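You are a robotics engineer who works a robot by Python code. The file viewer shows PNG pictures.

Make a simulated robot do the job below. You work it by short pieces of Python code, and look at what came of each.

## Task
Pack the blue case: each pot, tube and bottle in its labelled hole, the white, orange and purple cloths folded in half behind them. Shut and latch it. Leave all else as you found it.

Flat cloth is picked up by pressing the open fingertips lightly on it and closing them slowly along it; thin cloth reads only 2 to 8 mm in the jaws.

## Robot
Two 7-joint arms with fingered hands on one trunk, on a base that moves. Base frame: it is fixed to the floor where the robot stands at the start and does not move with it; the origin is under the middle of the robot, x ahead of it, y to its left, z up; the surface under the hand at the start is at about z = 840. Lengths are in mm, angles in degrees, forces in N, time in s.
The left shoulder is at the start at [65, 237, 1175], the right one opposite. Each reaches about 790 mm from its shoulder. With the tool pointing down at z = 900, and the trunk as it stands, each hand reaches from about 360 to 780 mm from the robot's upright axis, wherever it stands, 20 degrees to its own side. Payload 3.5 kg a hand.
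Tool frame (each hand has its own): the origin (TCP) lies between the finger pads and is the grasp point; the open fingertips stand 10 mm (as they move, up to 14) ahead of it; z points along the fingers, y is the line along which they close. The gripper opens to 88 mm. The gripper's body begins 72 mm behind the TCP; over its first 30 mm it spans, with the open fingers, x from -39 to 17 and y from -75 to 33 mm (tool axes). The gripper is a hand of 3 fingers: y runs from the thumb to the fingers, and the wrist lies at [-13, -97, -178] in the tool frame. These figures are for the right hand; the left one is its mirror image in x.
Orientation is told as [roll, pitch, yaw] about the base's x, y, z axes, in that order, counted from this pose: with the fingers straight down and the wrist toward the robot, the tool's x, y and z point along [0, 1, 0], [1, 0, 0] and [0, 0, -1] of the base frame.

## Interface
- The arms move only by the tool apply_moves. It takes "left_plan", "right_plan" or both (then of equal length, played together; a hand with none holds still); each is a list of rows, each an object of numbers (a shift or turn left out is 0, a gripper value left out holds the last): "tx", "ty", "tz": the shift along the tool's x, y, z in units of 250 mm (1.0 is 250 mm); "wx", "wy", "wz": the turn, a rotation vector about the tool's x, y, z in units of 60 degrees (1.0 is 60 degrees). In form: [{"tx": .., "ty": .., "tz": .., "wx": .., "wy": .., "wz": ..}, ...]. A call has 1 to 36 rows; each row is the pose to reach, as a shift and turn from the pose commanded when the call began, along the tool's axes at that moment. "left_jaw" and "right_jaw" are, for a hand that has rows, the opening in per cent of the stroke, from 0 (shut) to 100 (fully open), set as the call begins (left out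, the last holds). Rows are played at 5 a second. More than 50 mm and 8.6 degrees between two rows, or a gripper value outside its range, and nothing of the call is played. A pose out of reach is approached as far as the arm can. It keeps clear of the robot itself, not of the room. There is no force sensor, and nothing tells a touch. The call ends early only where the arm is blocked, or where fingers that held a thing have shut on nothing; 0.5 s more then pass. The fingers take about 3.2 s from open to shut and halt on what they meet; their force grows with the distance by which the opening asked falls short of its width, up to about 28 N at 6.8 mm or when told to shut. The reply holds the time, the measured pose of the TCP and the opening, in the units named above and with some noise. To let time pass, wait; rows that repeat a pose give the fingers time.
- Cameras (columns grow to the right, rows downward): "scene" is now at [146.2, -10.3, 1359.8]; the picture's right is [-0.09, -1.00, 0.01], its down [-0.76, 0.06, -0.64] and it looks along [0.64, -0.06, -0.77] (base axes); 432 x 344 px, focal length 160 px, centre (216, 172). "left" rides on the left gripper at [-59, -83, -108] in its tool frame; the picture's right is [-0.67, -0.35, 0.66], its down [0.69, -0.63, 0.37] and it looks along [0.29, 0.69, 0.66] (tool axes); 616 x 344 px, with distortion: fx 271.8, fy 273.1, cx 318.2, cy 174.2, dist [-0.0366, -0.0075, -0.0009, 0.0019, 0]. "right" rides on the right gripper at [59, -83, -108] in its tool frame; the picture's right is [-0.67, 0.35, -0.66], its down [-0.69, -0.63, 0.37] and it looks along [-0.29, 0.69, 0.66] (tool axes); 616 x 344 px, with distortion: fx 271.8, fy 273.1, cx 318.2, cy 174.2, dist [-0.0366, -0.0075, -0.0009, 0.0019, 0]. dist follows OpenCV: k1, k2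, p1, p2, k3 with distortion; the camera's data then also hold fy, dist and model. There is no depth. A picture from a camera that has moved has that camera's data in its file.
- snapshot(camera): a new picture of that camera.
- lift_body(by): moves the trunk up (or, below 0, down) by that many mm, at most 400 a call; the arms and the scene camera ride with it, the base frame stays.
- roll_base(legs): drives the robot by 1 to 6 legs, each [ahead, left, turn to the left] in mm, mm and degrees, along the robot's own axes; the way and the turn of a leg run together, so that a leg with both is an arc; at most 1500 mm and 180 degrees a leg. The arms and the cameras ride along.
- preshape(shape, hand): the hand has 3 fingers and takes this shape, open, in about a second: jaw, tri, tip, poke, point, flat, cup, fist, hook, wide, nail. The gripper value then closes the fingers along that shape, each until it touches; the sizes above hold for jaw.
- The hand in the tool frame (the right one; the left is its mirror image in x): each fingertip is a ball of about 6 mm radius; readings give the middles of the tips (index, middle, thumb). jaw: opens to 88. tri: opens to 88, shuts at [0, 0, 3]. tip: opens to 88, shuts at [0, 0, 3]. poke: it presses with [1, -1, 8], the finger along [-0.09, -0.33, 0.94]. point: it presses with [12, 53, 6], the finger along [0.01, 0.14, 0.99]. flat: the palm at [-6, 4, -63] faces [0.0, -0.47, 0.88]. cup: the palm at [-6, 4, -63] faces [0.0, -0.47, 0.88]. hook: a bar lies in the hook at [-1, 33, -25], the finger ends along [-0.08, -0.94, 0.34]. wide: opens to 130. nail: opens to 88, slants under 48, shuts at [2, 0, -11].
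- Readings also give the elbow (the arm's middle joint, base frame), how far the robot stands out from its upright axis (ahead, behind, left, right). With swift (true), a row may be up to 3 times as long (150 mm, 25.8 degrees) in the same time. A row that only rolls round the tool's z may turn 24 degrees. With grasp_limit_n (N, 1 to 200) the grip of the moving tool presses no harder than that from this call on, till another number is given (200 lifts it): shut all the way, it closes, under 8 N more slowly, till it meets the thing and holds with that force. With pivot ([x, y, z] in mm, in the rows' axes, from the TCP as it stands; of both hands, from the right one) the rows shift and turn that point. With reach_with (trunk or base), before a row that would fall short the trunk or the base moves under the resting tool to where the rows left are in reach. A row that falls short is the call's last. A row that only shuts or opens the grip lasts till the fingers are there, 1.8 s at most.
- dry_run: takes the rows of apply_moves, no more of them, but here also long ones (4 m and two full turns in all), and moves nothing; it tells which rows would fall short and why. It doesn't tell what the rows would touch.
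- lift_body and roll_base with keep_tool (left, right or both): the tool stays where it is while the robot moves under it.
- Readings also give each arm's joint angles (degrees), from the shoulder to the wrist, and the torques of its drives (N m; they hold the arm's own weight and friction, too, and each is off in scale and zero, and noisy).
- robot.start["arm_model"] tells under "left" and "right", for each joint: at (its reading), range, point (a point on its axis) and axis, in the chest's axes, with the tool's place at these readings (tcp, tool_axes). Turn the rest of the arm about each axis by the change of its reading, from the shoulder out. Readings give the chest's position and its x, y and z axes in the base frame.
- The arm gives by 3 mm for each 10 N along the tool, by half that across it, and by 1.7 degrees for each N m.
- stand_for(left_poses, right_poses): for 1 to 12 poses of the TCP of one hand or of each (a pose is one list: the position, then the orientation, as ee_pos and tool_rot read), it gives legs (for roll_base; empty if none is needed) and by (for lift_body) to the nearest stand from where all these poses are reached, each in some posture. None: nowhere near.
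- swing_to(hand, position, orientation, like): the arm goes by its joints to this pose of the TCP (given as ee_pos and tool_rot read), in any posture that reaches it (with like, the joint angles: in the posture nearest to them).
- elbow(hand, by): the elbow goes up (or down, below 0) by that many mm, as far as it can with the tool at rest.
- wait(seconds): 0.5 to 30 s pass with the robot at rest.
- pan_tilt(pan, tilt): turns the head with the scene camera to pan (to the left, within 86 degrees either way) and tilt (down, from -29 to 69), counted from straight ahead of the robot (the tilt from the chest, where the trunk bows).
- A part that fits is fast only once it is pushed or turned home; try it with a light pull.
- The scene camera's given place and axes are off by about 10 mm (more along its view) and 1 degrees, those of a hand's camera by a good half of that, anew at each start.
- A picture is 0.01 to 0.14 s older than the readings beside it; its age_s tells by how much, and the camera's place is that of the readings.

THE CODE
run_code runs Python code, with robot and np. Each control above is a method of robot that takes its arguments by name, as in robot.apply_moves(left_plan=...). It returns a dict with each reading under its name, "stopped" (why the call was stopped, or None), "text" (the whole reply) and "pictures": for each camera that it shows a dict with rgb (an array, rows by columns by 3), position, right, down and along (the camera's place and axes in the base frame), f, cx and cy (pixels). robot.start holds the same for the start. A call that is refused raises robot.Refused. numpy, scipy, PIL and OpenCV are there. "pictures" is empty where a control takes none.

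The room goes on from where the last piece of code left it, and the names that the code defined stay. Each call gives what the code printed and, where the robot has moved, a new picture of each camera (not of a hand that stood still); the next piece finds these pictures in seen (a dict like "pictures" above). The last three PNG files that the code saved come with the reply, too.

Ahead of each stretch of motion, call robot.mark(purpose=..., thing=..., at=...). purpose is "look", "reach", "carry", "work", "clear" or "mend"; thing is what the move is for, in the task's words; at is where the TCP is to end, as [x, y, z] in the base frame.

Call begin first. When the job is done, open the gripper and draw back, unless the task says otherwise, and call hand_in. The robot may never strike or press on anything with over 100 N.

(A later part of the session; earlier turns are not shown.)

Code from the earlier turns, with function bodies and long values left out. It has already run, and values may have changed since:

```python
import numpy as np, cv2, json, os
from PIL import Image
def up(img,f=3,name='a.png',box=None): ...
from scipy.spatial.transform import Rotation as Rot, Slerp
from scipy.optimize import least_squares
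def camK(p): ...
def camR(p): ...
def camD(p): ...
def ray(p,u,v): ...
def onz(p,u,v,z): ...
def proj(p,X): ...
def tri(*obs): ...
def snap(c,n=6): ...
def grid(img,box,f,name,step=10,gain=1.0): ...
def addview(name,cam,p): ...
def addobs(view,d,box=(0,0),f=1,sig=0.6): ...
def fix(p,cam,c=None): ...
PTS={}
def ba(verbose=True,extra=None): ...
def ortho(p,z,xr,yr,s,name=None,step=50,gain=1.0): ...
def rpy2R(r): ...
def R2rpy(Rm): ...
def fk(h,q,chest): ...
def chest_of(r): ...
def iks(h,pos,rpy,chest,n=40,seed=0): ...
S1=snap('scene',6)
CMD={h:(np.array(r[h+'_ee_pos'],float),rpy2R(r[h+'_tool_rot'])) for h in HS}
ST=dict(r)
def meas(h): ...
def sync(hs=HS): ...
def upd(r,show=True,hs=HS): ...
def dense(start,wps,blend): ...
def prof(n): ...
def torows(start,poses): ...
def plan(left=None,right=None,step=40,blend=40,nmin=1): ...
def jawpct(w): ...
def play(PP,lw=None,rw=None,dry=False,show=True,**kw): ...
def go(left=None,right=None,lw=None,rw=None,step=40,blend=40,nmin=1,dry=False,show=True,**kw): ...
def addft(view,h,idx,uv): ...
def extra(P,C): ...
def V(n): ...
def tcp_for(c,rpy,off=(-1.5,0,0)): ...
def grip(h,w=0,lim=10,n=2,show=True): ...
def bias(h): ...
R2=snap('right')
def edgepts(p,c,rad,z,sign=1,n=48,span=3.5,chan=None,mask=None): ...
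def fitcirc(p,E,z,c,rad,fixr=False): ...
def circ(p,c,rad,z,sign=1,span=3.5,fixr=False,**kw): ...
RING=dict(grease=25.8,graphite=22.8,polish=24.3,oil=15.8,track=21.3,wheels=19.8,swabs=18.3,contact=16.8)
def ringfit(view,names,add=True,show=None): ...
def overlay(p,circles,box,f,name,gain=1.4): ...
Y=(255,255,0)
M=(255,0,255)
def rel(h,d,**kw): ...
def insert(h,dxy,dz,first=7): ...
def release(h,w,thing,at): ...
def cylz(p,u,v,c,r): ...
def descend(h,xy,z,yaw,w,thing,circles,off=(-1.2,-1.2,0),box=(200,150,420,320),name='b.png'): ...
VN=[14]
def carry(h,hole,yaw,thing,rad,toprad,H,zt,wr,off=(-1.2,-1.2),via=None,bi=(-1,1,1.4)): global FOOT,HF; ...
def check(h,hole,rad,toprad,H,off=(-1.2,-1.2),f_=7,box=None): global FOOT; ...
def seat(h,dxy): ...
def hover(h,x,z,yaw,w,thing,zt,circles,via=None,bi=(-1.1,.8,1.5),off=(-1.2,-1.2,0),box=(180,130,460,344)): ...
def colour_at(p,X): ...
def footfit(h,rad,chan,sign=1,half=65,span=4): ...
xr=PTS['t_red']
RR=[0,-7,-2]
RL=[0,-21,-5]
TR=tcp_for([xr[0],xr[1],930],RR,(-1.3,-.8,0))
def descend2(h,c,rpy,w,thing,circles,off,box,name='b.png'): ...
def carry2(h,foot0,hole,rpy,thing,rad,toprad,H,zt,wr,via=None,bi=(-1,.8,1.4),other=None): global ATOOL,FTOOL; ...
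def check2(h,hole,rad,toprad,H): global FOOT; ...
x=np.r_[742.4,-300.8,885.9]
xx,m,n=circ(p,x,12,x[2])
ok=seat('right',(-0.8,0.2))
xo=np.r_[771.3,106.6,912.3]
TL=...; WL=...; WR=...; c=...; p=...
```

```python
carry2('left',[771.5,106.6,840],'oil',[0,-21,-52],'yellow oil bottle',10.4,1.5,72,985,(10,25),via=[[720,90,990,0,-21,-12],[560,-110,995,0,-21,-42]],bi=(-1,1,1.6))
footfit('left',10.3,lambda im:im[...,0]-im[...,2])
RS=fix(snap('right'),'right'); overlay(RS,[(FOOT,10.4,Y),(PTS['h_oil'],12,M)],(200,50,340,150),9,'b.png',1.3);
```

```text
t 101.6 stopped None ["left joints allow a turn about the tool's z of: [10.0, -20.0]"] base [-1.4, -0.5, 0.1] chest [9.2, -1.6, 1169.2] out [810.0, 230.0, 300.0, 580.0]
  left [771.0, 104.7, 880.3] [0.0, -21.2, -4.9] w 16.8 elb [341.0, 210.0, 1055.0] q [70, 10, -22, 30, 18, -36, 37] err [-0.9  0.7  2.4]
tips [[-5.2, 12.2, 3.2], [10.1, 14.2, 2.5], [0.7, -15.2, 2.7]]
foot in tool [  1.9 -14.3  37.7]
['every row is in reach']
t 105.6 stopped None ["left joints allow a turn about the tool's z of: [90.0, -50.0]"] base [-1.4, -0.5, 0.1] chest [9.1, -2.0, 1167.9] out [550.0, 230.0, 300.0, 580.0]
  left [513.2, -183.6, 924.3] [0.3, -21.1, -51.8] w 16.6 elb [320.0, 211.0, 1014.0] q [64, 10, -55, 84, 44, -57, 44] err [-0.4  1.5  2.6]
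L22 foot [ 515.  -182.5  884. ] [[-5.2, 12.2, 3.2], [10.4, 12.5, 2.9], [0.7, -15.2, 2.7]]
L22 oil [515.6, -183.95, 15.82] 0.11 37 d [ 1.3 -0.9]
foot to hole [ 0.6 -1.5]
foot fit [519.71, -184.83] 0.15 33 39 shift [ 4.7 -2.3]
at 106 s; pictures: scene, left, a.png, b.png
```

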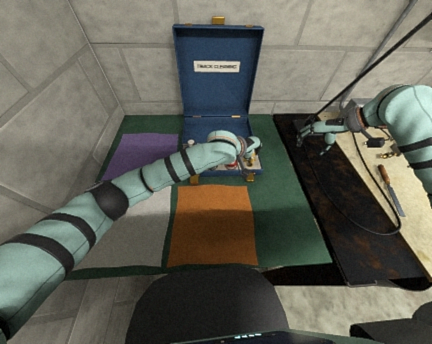

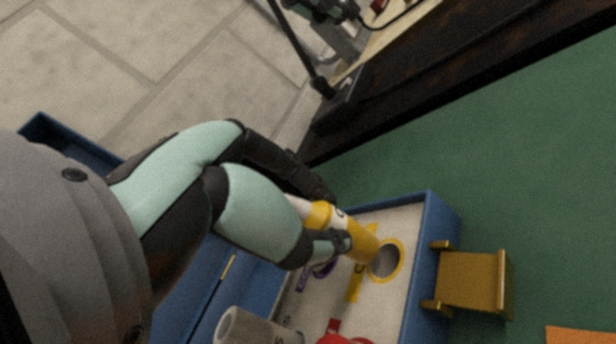

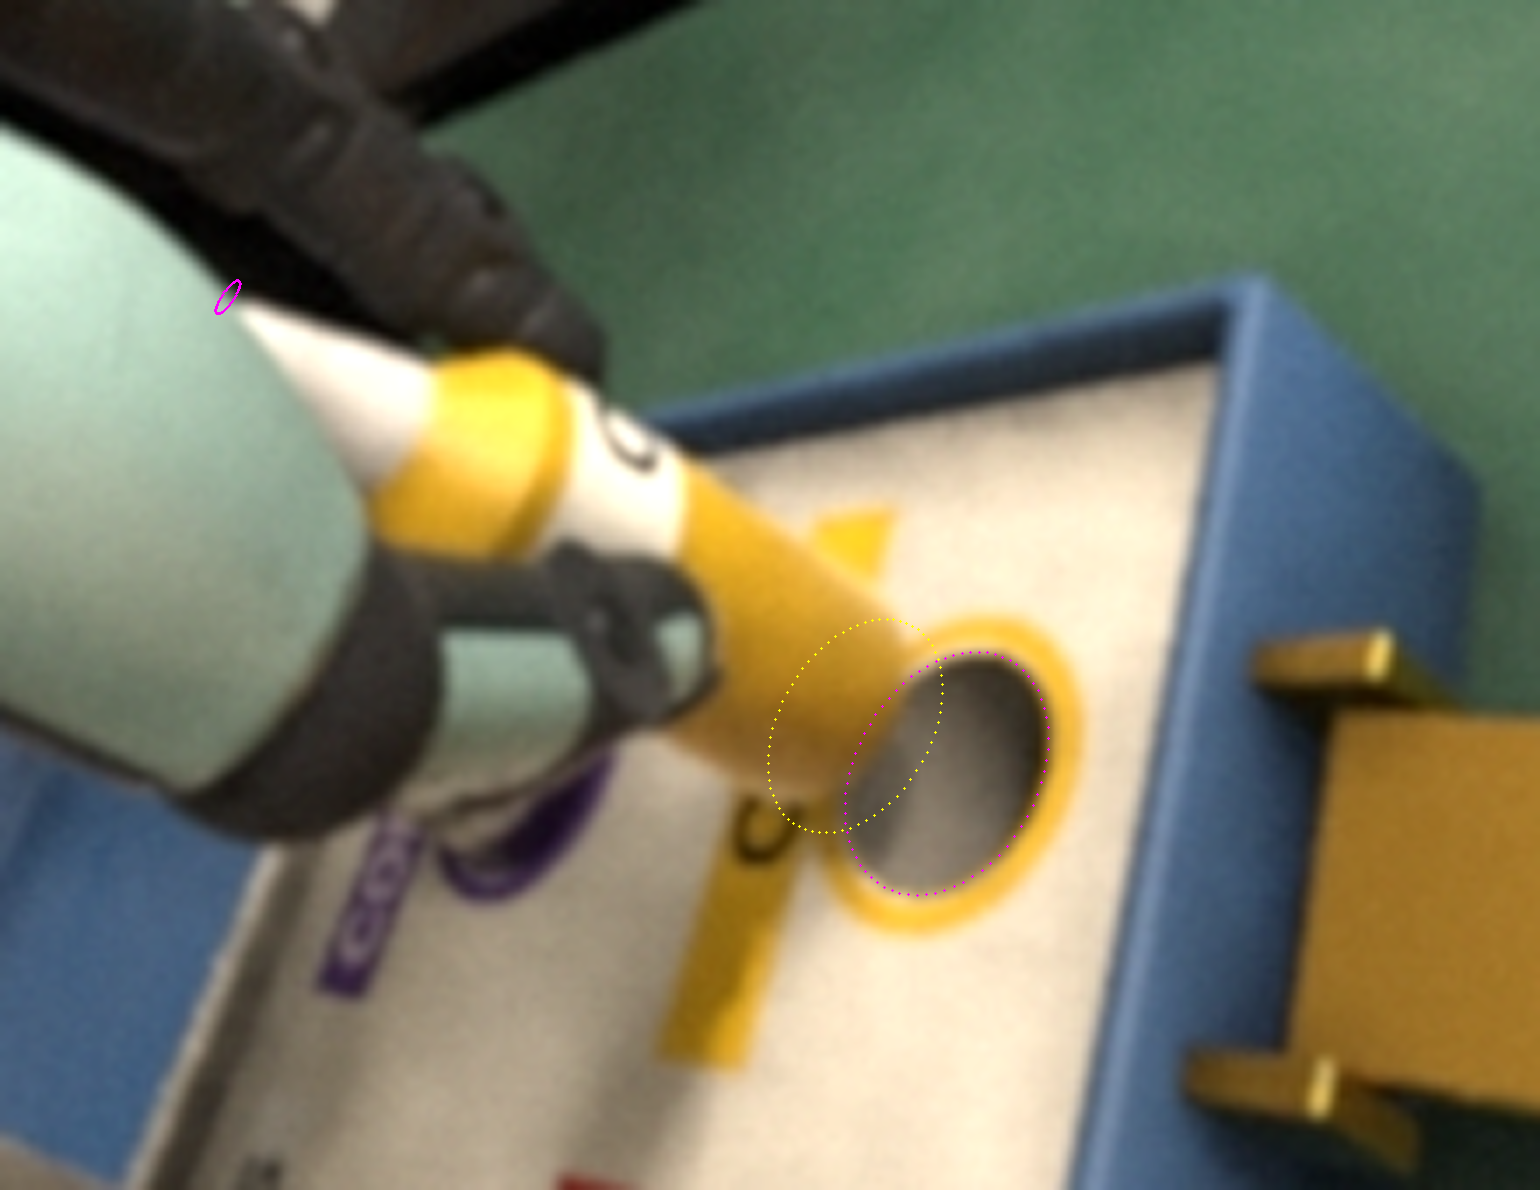

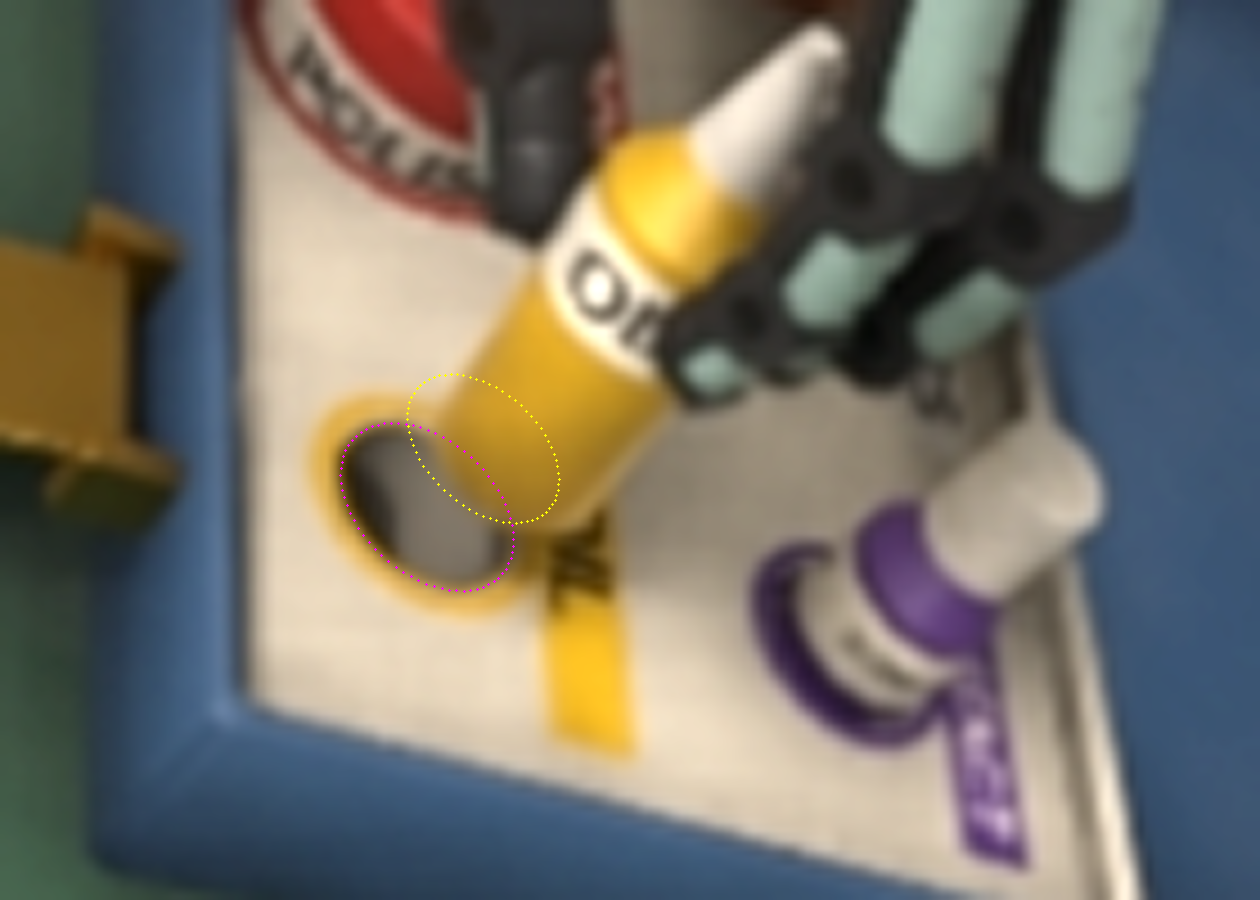

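```python
PL=dict(V('L22')); PL['position']=PL['position']+[-1.2,0.9,0]
lp=lambda X,Y_:(X/7+249.5,Y_/7+149.5); rp=lambda X,Y_:(X/9+199.5,Y_/9+49.5)
sil=[(PL,lp(600,400)),(PL,lp(690,462)),(PL,lp(800,541)),(PL,lp(880,598)),(PL,lp(660,741)),(PL,lp(735,774)),(RS,rp(585,187)),(RS,rp(535,265)),(RS,rp(470,362)),(RS,rp(668,420)),(RS,rp(610,482))]
rim=[(PL,lp(906,660)),(PL,lp(900,712)),(PL,lp(872,762)),(PL,lp(835,792)),(RS,rp(440,440)),(RS,rp(470,492)),(RS,rp(515,525))]
def resb(x):
    f=x[:3]; a=np.array([x[3],x[4],1.]);a/=np.linalg.norm(a); r_=[]
    for p,uv in sil:
        o,d=ray(p,*uv); n=np.cross(d,a);n/=np.linalg.norm(n); r_.append(abs((o-f)@n)-x[5])
    for p,uv in rim:
        o,d=ray(p,*uv); X=o+d*((f-o)@a)/(d@a); r_.append((np.linalg.norm(X-f)-x[5]+.3)*.5)
    r_+=list((proj(RS,f+a*72)[0]-rp(828,36))*.7); r_.append((x[5]-10.4)*2)
    return np.array(r_)
s=least_squares(resb,[518,-185,884,0,0,10.4]); print(s.x.round(3).tolist(),resb(s.x).round(1))
Fb=s.x[:3]; Ab=np.array([s.x[3],s.x[4],1.]);Ab/=np.linalg.norm(Ab); print('tilt',np.degrees(np.arccos(Ab[2])))
def ov3(p,f,a,rings,box,fz,extra=()):
    im=overlay(p,list(extra),box,fz,None,1.3); e1=np.cross(a,[1,0,0.]);e1/=np.linalg.norm(e1);e2=np.cross(a,e1); t=np.linspace(0,2*np.pi,60)
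    for hgt,rad in rings:
        for u,v in (proj(p,f+a*hgt+rad*(np.outer(np.cos(t),e1)+np.outer(np.sin(t),e2)))+.5-box[:2])*fz: cv2.circle(im,(int(u),int(v)),1,(0,255,255),-1)
    return im
rg=[(0,10.4),(29.3,10.4),(42.5,10.4),(72,1.5)]
Image.fromarray(np.hstack([ov3(PL,Fb,Ab,rg,(275,180,415,290),6),ov3(RS,Fb,Ab,rg,(200,30,340,140),6)])).save('a.png')
```

```text
[518.085, -184.183, 885.562, -0.061, 0.046, 10.694] [ 0.1  0.2  0.  -0.1  0.4 -0.5  0.3  0.  -0.1  0.7 -0.1  0.1  0.3  0.4  0.3 -0.3 -0.4 -0.1 -0.2  0.1  0.6]
tilt 4.387479920902921
at 106 s; pictures: a.png
```

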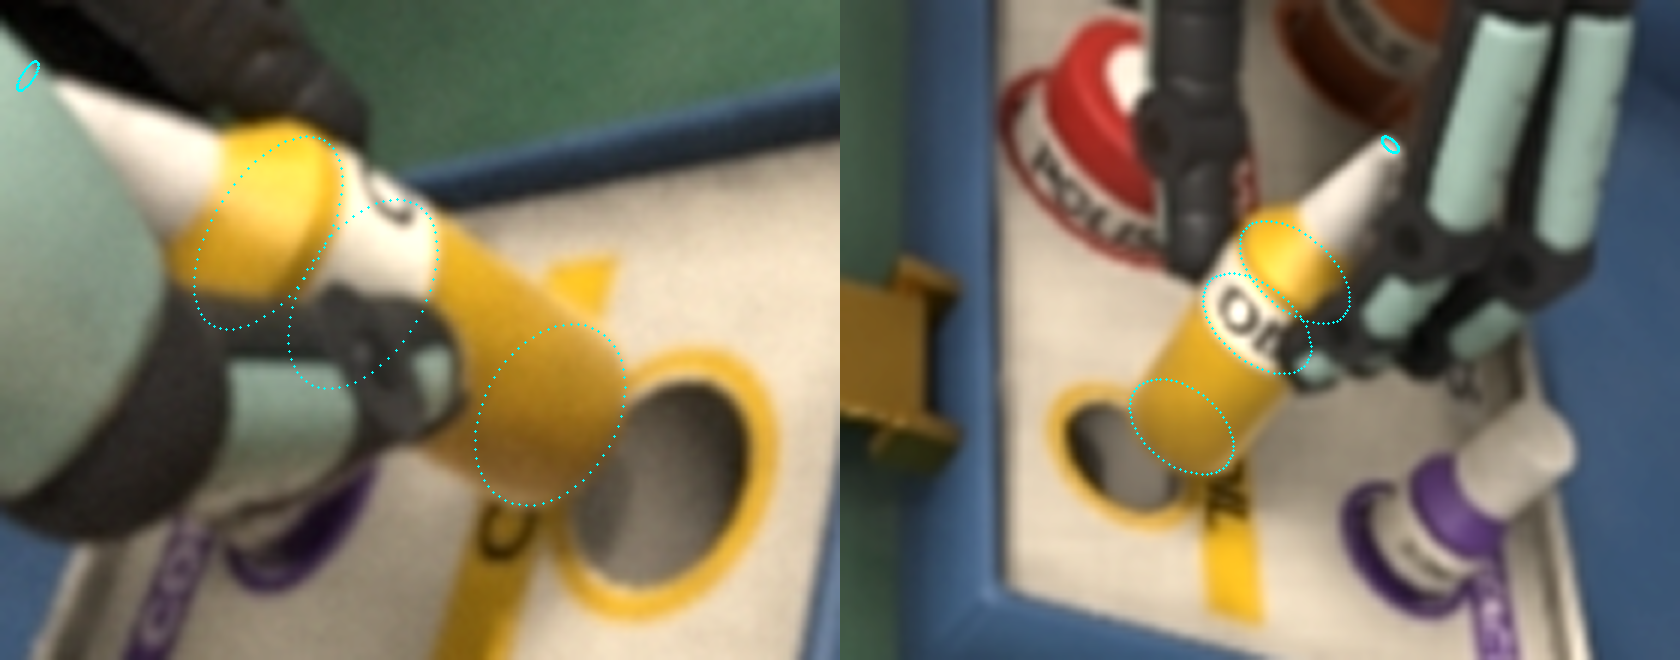

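```python
p,Rm=meas('left'); FTOOL=Rm.T@(Fb-p); ATOOL=Rm.T@Ab
ax=np.cross(Ab,[0,0,1.]); dR=Rot.from_rotvec(ax/np.linalg.norm(ax)*np.arccos(Ab[2])).as_matrix()
pc,Rc=CMD['left']; newp=np.array([514.3,-183.0,875.5])+dR@(p-Fb)-bias('left')
go(left=[np.r_[newp,R2rpy(dR@Rc)]],nmin=3,step=15)
PL=fix(snap('left'),'left'); addview('L23','left',snap('left')); print(ringfit('L23',['oil'],add=False)); PL['position']=PL['position']+[-1.2,0.9,0]
RS=fix(snap('right'),'right'); p,Rm=meas('left'); FOOT=p+Rm@FTOOL; A_=Rm@ATOOL; print(FOOT,A_.round(3).tolist())
ex=[(PTS['h_oil'],12,M)]
Image.fromarray(np.hstack([ov3(PL,FOOT,A_,rg,(290,180,420,290),7,ex),ov3(RS,FOOT,A_,rg,(200,30,320,140),7,ex)])).save('a.png')
```

```text
t 106.5 stopped None ["left joints allow a turn about the tool's z of: [80.0, -60.0]"] base [-1.4, -0.5, 0.1] chest [9.2, -2.1, 1167.9] out [550.0, 230.0, 300.0, 580.0]
  left [512.3, -184.2, 914.1] [-0.8, -16.8, -51.6] w 16.6 elb [324.0, 204.0, 1021.0] q [66, 9, -56, 80, 49, -59, 43] err [0.1 1.5 2.3]
L23 oil [515.52, -184.0, 15.82] 0.11 33 d [ 1.3 -1. ]
{'oil': array([ 515.5, -184. ,   15.8])}
[ 514.8 -182.9  875.2] [-0.0, -0.001, 1.0]
at 107 s; pictures: scene, left, a.png
```

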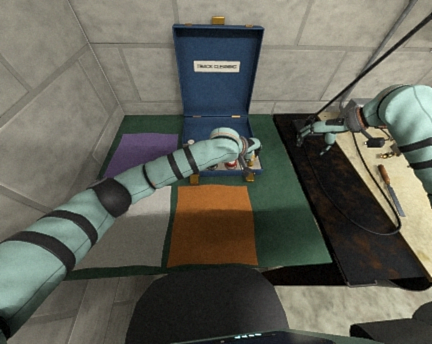

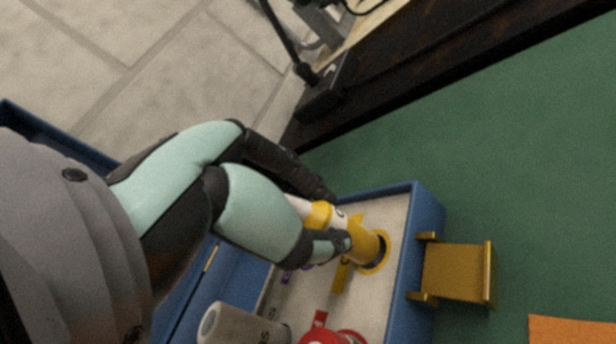

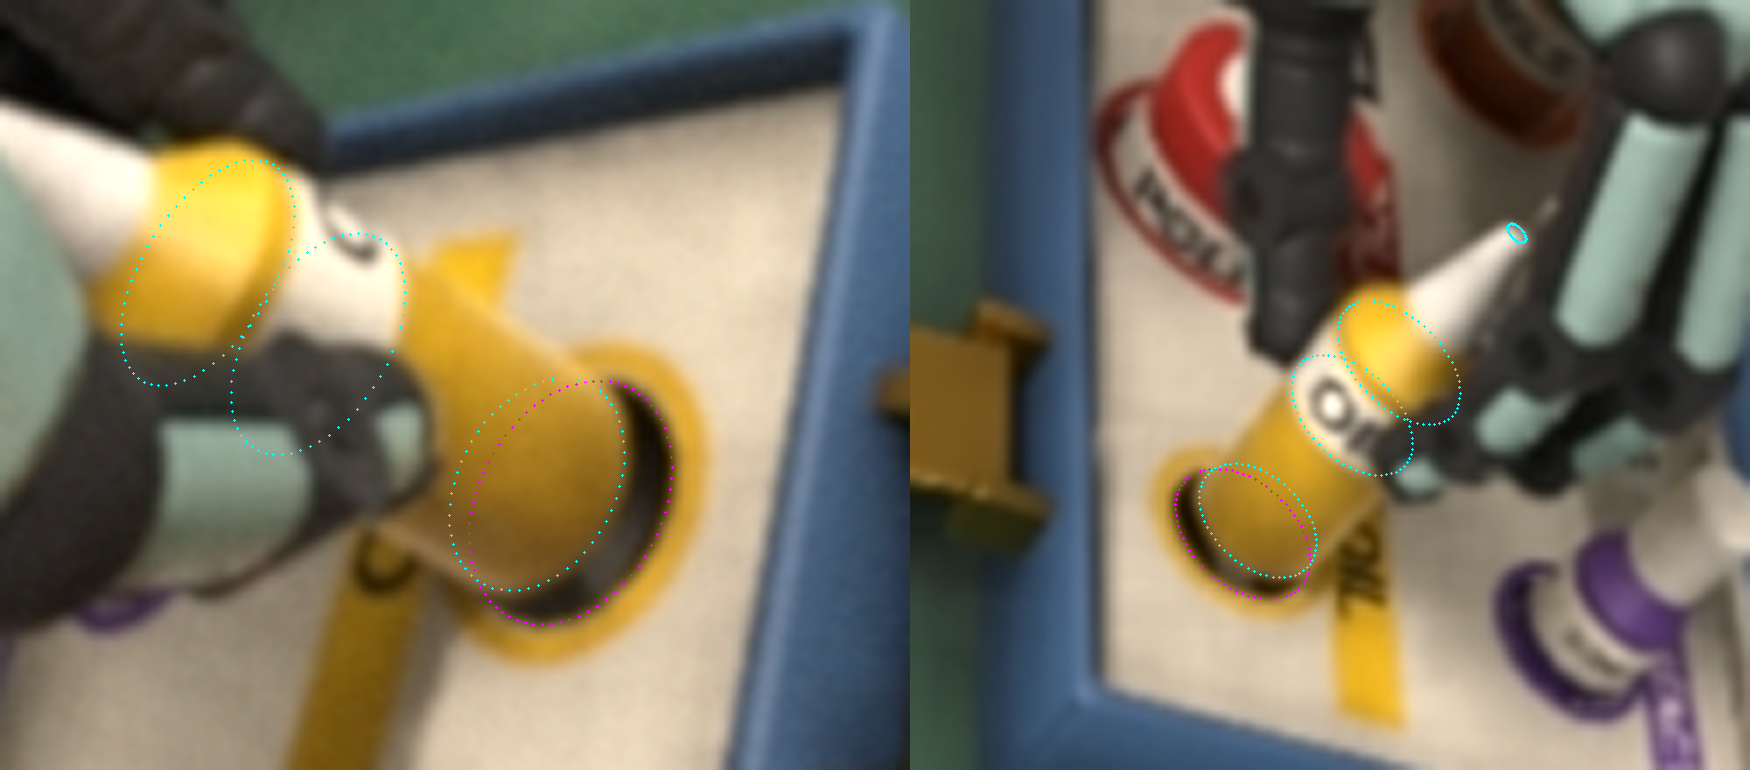

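```python
b0=bias('left'); insert('left',(-0.6,-0.1),848.5-FOOT[2],first=4); e=bias('left')-b0; print(e,ST['left_fingertips'])
RS=snap('right',3); grid(RS['rgb'],(200,20,340,150),6,'a.png',20,1.2)
if abs(e[2])<1.8:
    c=CMD['left'][0]; release('left',33,'yellow oil bottle',[c[0],c[1],970])
    RS=snap('right',3); grid(RS['rgb'],(200,20,340,150),6,'b.png',20,1.2)
```

```text
t 108.1 stopped None ["left joints allow a turn about the tool's z of: [70.0, -50.0]"] base [-1.4, -0.5, 0.1] chest [9.0, -2.0, 1167.9] out [550.0, 230.0, 300.0, 580.0]
  left [510.7, -184.6, 888.0] [-0.8, -16.8, -51.6] w 15.2 elb [317.0, 203.0, 1009.0] q [64, 8, -57, 78, 46, -56, 41] err [-0.9  1.2  2.8]
[-1.  -0.3  0.6] [[-5.0, 11.0, 3.2], [9.0, 12.6, 3.7], [0.5, -16.0, 2.6]]
released, width 33.6
at 110 s; pictures: scene, left, a.png, b.png
```

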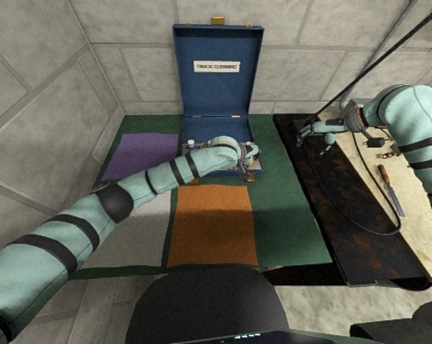

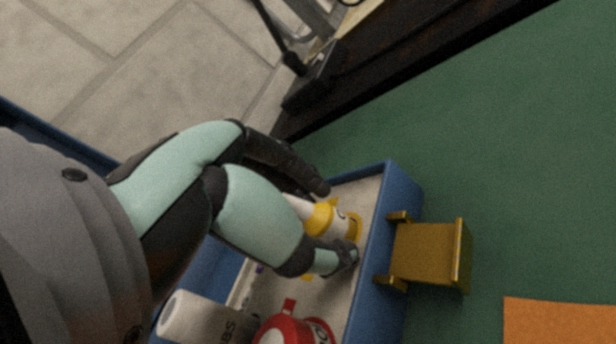

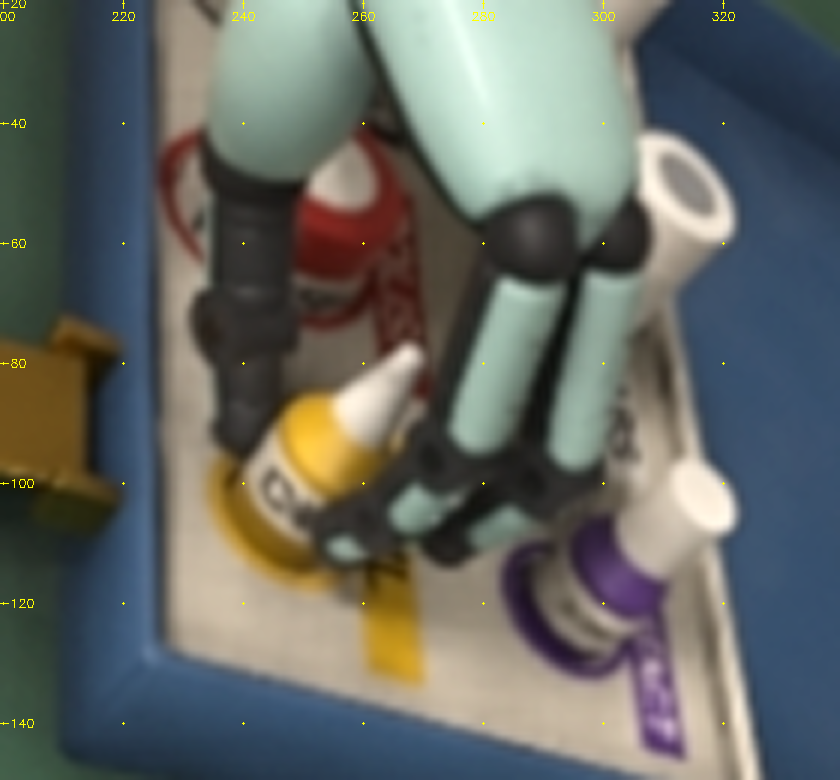

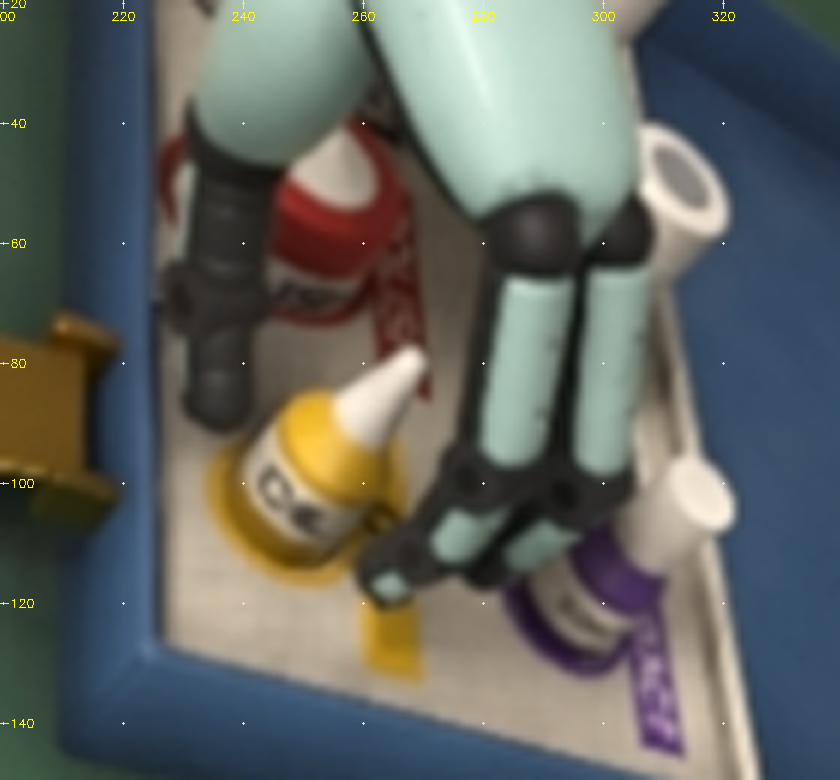

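```python
def planeview(p,O,ex,ey,xr,yr,s,name=None,step=20,gain=1.3):
    xs=np.arange(xr[0],xr[1],1/s); ys=np.arange(yr[0],yr[1],1/s); X,Y_=np.meshgrid(xs,ys)
    P=np.array(O)+X.reshape(-1,1)*np.array(ex)+Y_.reshape(-1,1)*np.array(ey)
    Xc=(P-p['position'])@camR(p); x=Xc[:,0]/Xc[:,2]; y=Xc[:,1]/Xc[:,2]; k1,k2,p1,p2,k3=camD(p); r2=x*x+y*y
    xd=x*(1+k1*r2+k2*r2*r2)+2*p1*x*y+p2*(r2+2*x*x); yd=y*(1+k1*r2+k2*r2*r2)+p1*(r2+2*y*y)+2*p2*x*y
    u=xd*p['f']+p['cx']; v=yd*p.get('fy',p['f'])+p['cy']; u[(Xc[:,2]<=0)|((r2>2.6)&(k1!=0))]=-99
    im=cv2.remap(p['rgb'],u.reshape(X.shape).astype(np.float32),v.reshape(X.shape).astype(np.float32),cv2.INTER_CUBIC)
    im=np.clip(im*float(gain),0,255).astype(np.uint8)
    for a in range(int(np.ceil(xr[0]/step)*step),int(xr[1]),step):
        cv2.putText(im,str(a),(int((a-xr[0])*s)-12,12),0,0.4,(255,255,0),1)
        for b in range(int(np.ceil(yr[0]/step)*step),int(yr[1]),step): cv2.drawMarker(im,(int((a-xr[0])*s),int((b-yr[0])*s)),(255,0,0),0,5)
    for b in range(int(np.ceil(yr[0]/step)*step),int(yr[1]),step): cv2.putText(im,str(b),(2,int((b-yr[0])*s)+4),0,0.4,(255,255,0),1)
    if name: Image.fromarray(im).save(name)
    return im
Rl=rpy2R([0.1,-0.1,-14.8]); planeview(V('R1'),[619.3,191.2,1031.8],Rl[:,1],Rl[:,2],(-180,90),(-220,30),4,'a.png')
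ortho(V('L0'),879,(600,860),(-270,110),3.5,'b.png',20,1.8)
print(tri((V('L0'),270+510/4-.5,0+0),(V('L0'),1,1))[0] if 0 else '')
print('back left rim corner',tri((V('L19'),938/5+229.5,362/5+129.5),(V('L0'),343/4+269.5,594/4-.5),(V('L1'),497/4+249.5,424/4-.5)))
print('back right rim corner',tri((V('R19'),232/5+179.5,90/5+129.5),(V('R0'),1163/4-.5,308/4-.5)))
print('divider left',tri((V('L0'),572/4+269.5,872/4-.5),(V('L1'),965/4+249.5,594/4-.5)),'right',tri((V('R0'),944/4-.5,480/4-.5),(V('R13'),665/5+179.5,203/5+129.5)))
```

```text
back left rim corner (array([799.3,  69.7, 880.3]), [3.1, 2.7, 1.3])
back right rim corner (array([ 802.5, -235. ,  870.6]), [0.9, 0.9])
divider left (array([633.1,  69.9, 878. ]), [0.1, 0.1]) right (array([ 621.7, -227.4,  879. ]), [0.0, 0.0])
at 110 s; pictures: a.png, b.png
```

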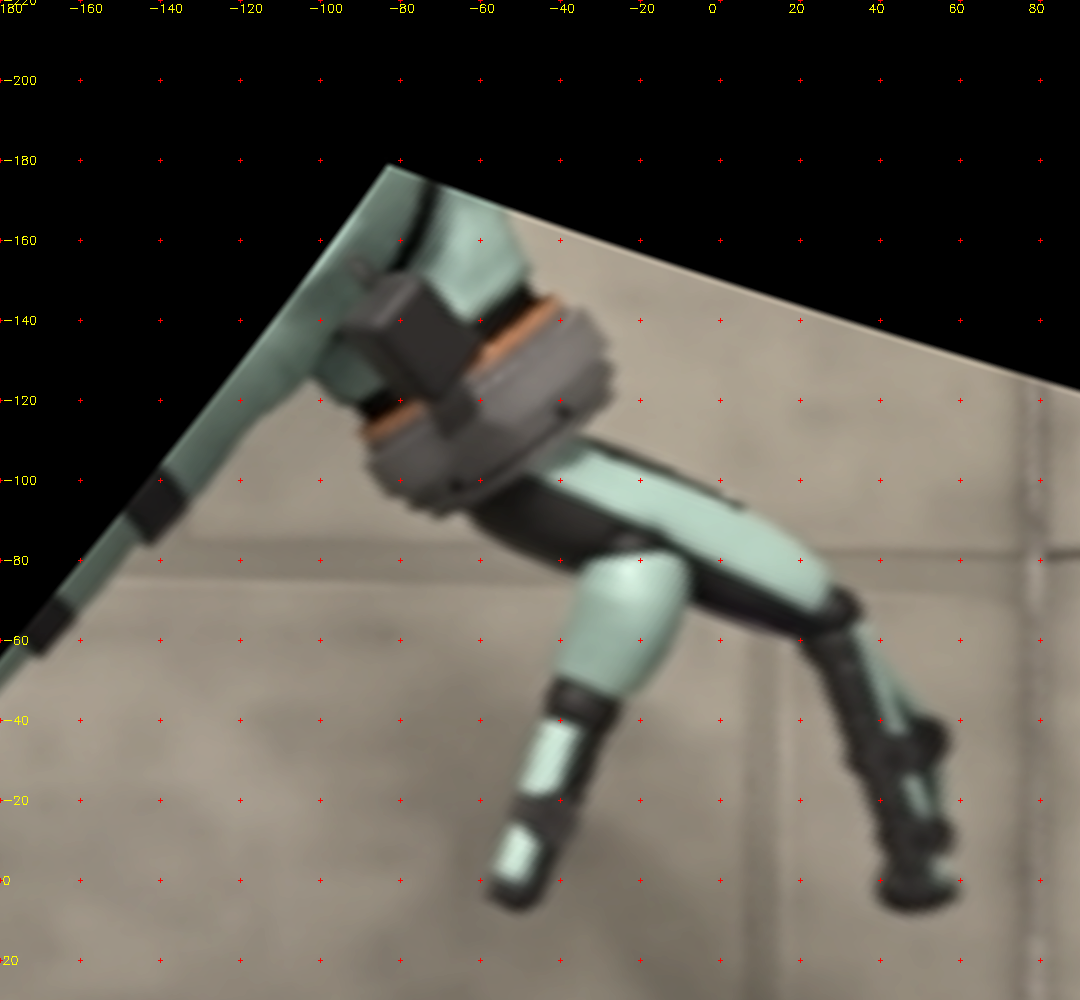

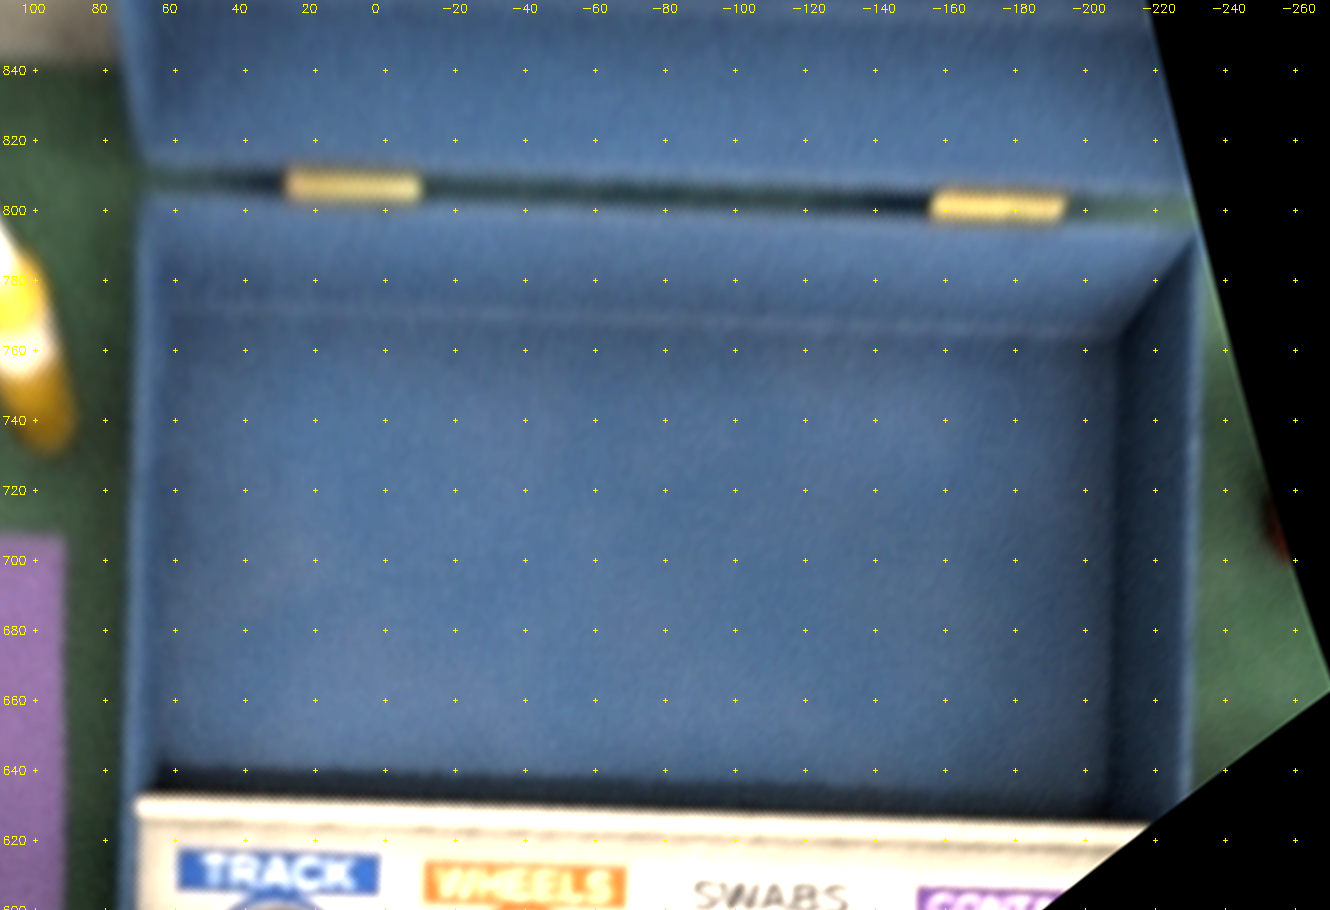

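```python
P3=V('R3')
for nm,(X,Y_) in dict(bump_front1=(842,620),bump_front2=(780,750),bump_front3=(690,880),corner=(560,955),side1=(300,858),side2=(0,715),bellows_bot=(500,857),bell_side=(0,600),bell_front=(620,835)).items():
    print(nm,[onz(P3,X/4-.5,Y_/4-.5,z).round(0) for z in(150,200,250,300)])
print('table corner',onz(P3,500/4-.5,1195/4-.5,838),onz(P3,1100/4-.5,320/4-.5,838))
for X,Y_ in((1225,130),(1120,238),(1040,325),(960,425),(880,520)):
    o,d=ray(P3,X/4-.5,Y_/4-.5); print([(o+d*(y-o[1])/d[1]).round(0) for y in(-80,0,80)])
print('R2 vs R3 screw');grid(R2['rgb'],(0,0,320,260),4,'a.png',20,2.2)
grid(S1['rgb'],(200,240,432,344),6,'b.png',20,2.0)
```

```text
bump_front1 [array([223., 189., 150.]), array([219., 156., 200.]), array([215., 122., 250.]), array([211.,  89., 300.])]
bump_front2 [array([239.,  54., 150.]), array([234.,  29., 200.]), array([229.,   4., 250.]), array([224., -22., 300.])]
bump_front3 [array([235., -70., 150.]), array([231., -88., 200.]), array([ 226., -106.,  250.]), array([ 222., -124.,  300.])]
corner [array([ 192., -156.,  150.]), array([ 190., -169.,  200.]), array([ 188., -182.,  250.]), array([ 186., -194.,  300.])]
side1 [array([  36., -175.,  150.]), array([  44., -187.,  200.]), array([  51., -198.,  250.]), array([  58., -210.,  300.])]
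side2 [array([-132., -185.,  150.]), array([-115., -197.,  200.]), array([ -97., -208.,  250.]), array([ -80., -219.,  300.])]
bellows_bot [array([ 126., -118.,  150.]), array([ 128., -133.,  200.]), array([ 130., -148.,  250.]), array([ 132., -164.,  300.])]
bell_side [array([-178., -131.,  150.]), array([-158., -146.,  200.]), array([-138., -160.,  250.]), array([-118., -174.,  300.])]
bell_front [array([179., -66., 150.]), array([178., -85., 200.]), array([ 176., -103.,  250.]), array([ 175., -121.,  300.])]
table corner [ 173.4 -358.4  838. ] [ 179.3 -168.8  838. ]
[array([179., -80., 846.]), array([185.,   0., 807.]), array([190.,  80., 768.])]
[array([177., -80., 799.]), array([182.,   0., 747.]), array([187.,  80., 695.])]
[array([176., -80., 755.]), array([180.,   0., 691.]), array([185.,  80., 626.])]
[array([177., -80., 697.]), array([182.,   0., 617.]), array([187.,  80., 536.])]
[array([177., -80., 626.]), array([182.,   0., 527.]), array([187.,  80., 428.])]
R2 vs R3 screw
at 110 s; pictures: a.png, b.png
```

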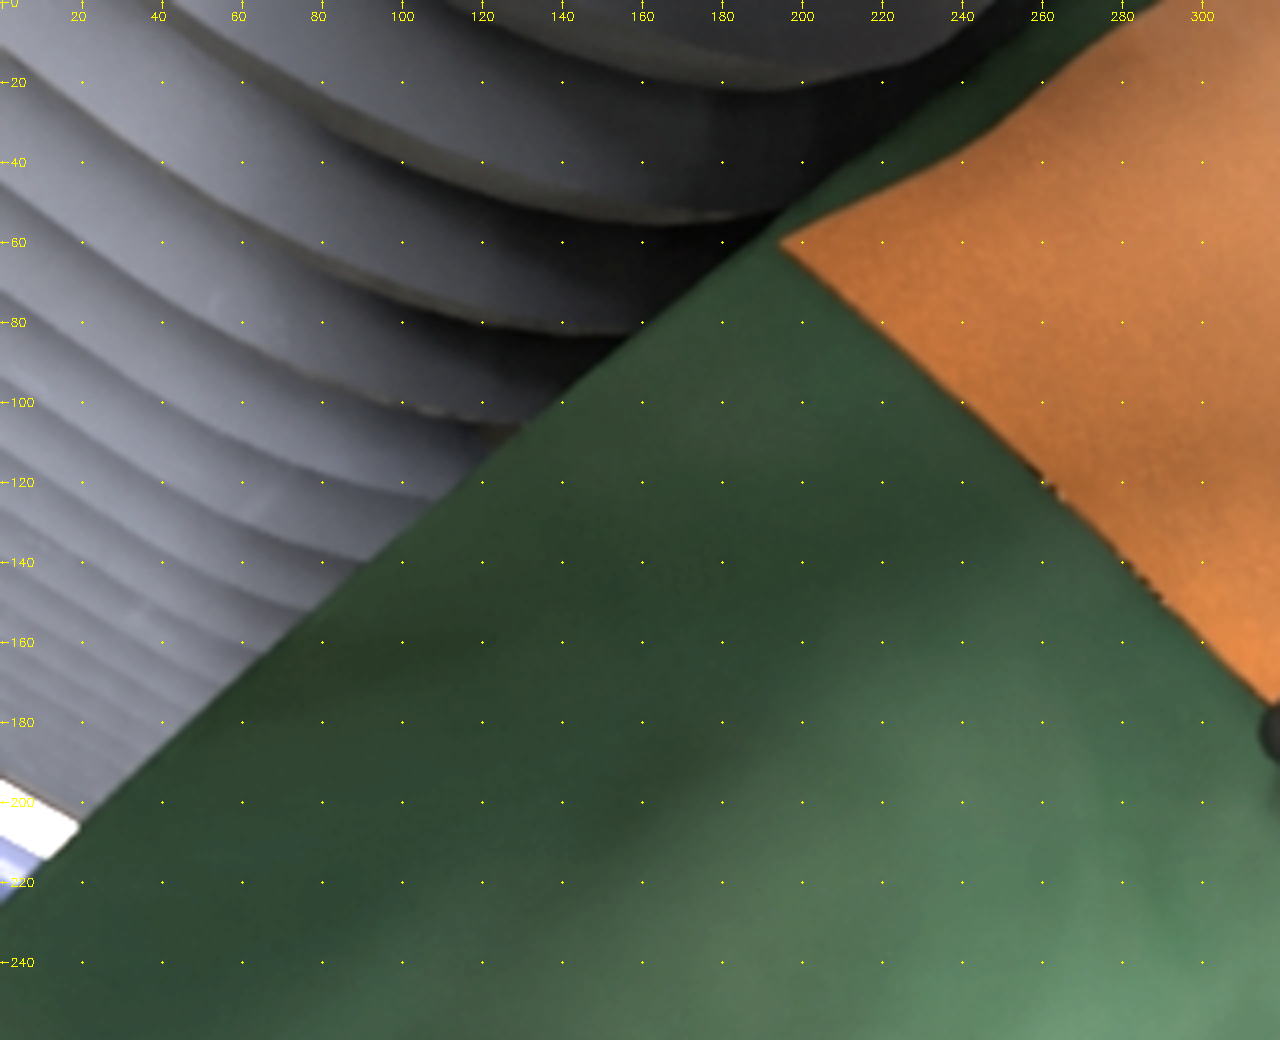

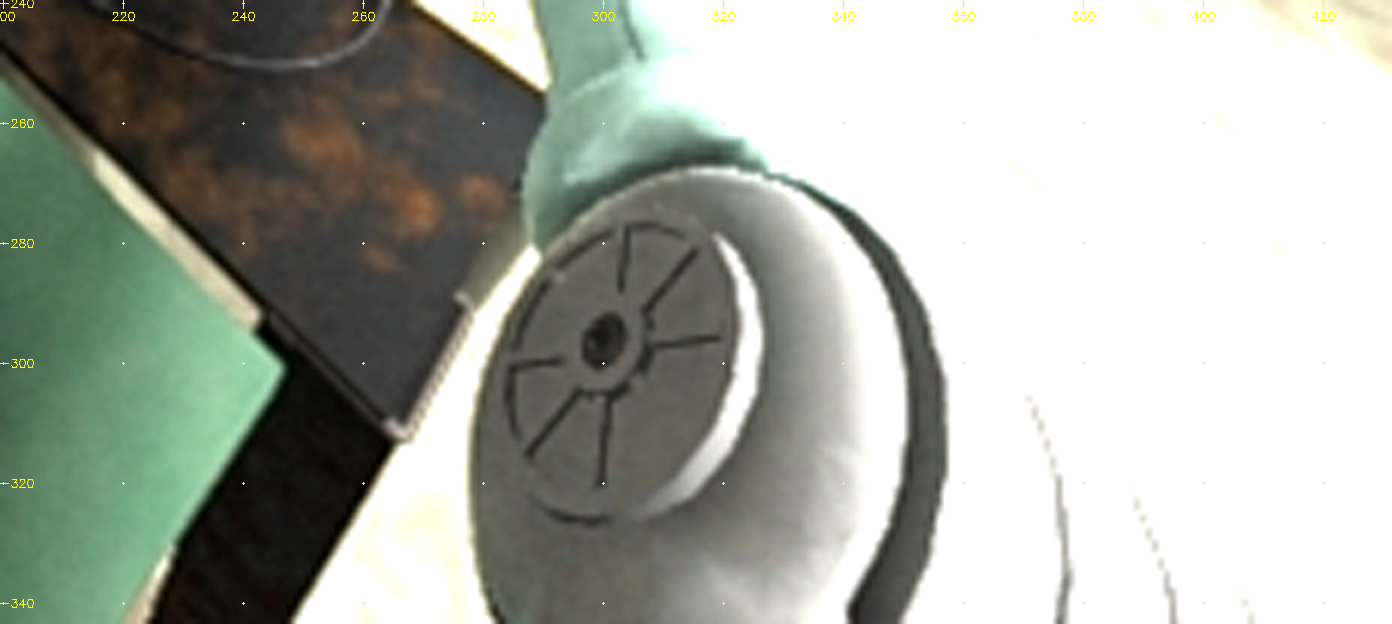

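```python
c=CMD['left'][0]
robot.mark(purpose='clear',thing='yellow oil bottle',at=[float(c[0]),-160.,985.])
go(left=[[c[0],c[1],945],[c[0]-10,-150,985,0,-8,-40]],blend=25)
robot.mark(purpose='reach',thing='orange cloth',at=[350,-230,985])
r=robot.roll_base(legs=[[-150,-80,0]]); upd(r); sync()
S6=snap('scene'); addview('S6','scene',S6); grid(S6['rgb'],(60,60,380,344),5,'a.png',20,1.3)
```

```text
t 111.6 stopped None ["left joints allow a turn about the tool's z of: [100.0, -70.0]"] base [-1.4, -0.5, 0.1] chest [9.1, -2.1, 1168.0] out [550.0, 230.0, 300.0, 580.0]
  left [501.1, -148.8, 987.4] [0.1, -8.0, -40.1] w 34.0 elb [350.0, 210.0, 1076.0] q [76, 13, -54, 90, 63, -88, 67] err [-0.5  1.2  2.4]
t 113.6 stopped None [] base [-147.5, -81.9, 0.1] chest [-140.5, -82.7, 1168.1] out [550.0, 260.0, 300.0, 580.0]
  left [351.8, -229.2, 987.5] [0.1, -8.0, -40.2] w 34.0 elb [201.0, 130.0, 1075.0] q [76, 13, -54, 90, 63, -87, 67] err [-149.8  -79.2    2.5]
  right [329.7, -429.2, 986.8] [-0.1, 0.0, 50.1] w 54.0 elb [18.0, -580.0, 1060.0] q [29, 65, -1, 102, 117, -97, 3] err [-150.3  -79.2    1.8]
at 114 s; pictures: scene, right, left, a.png
```

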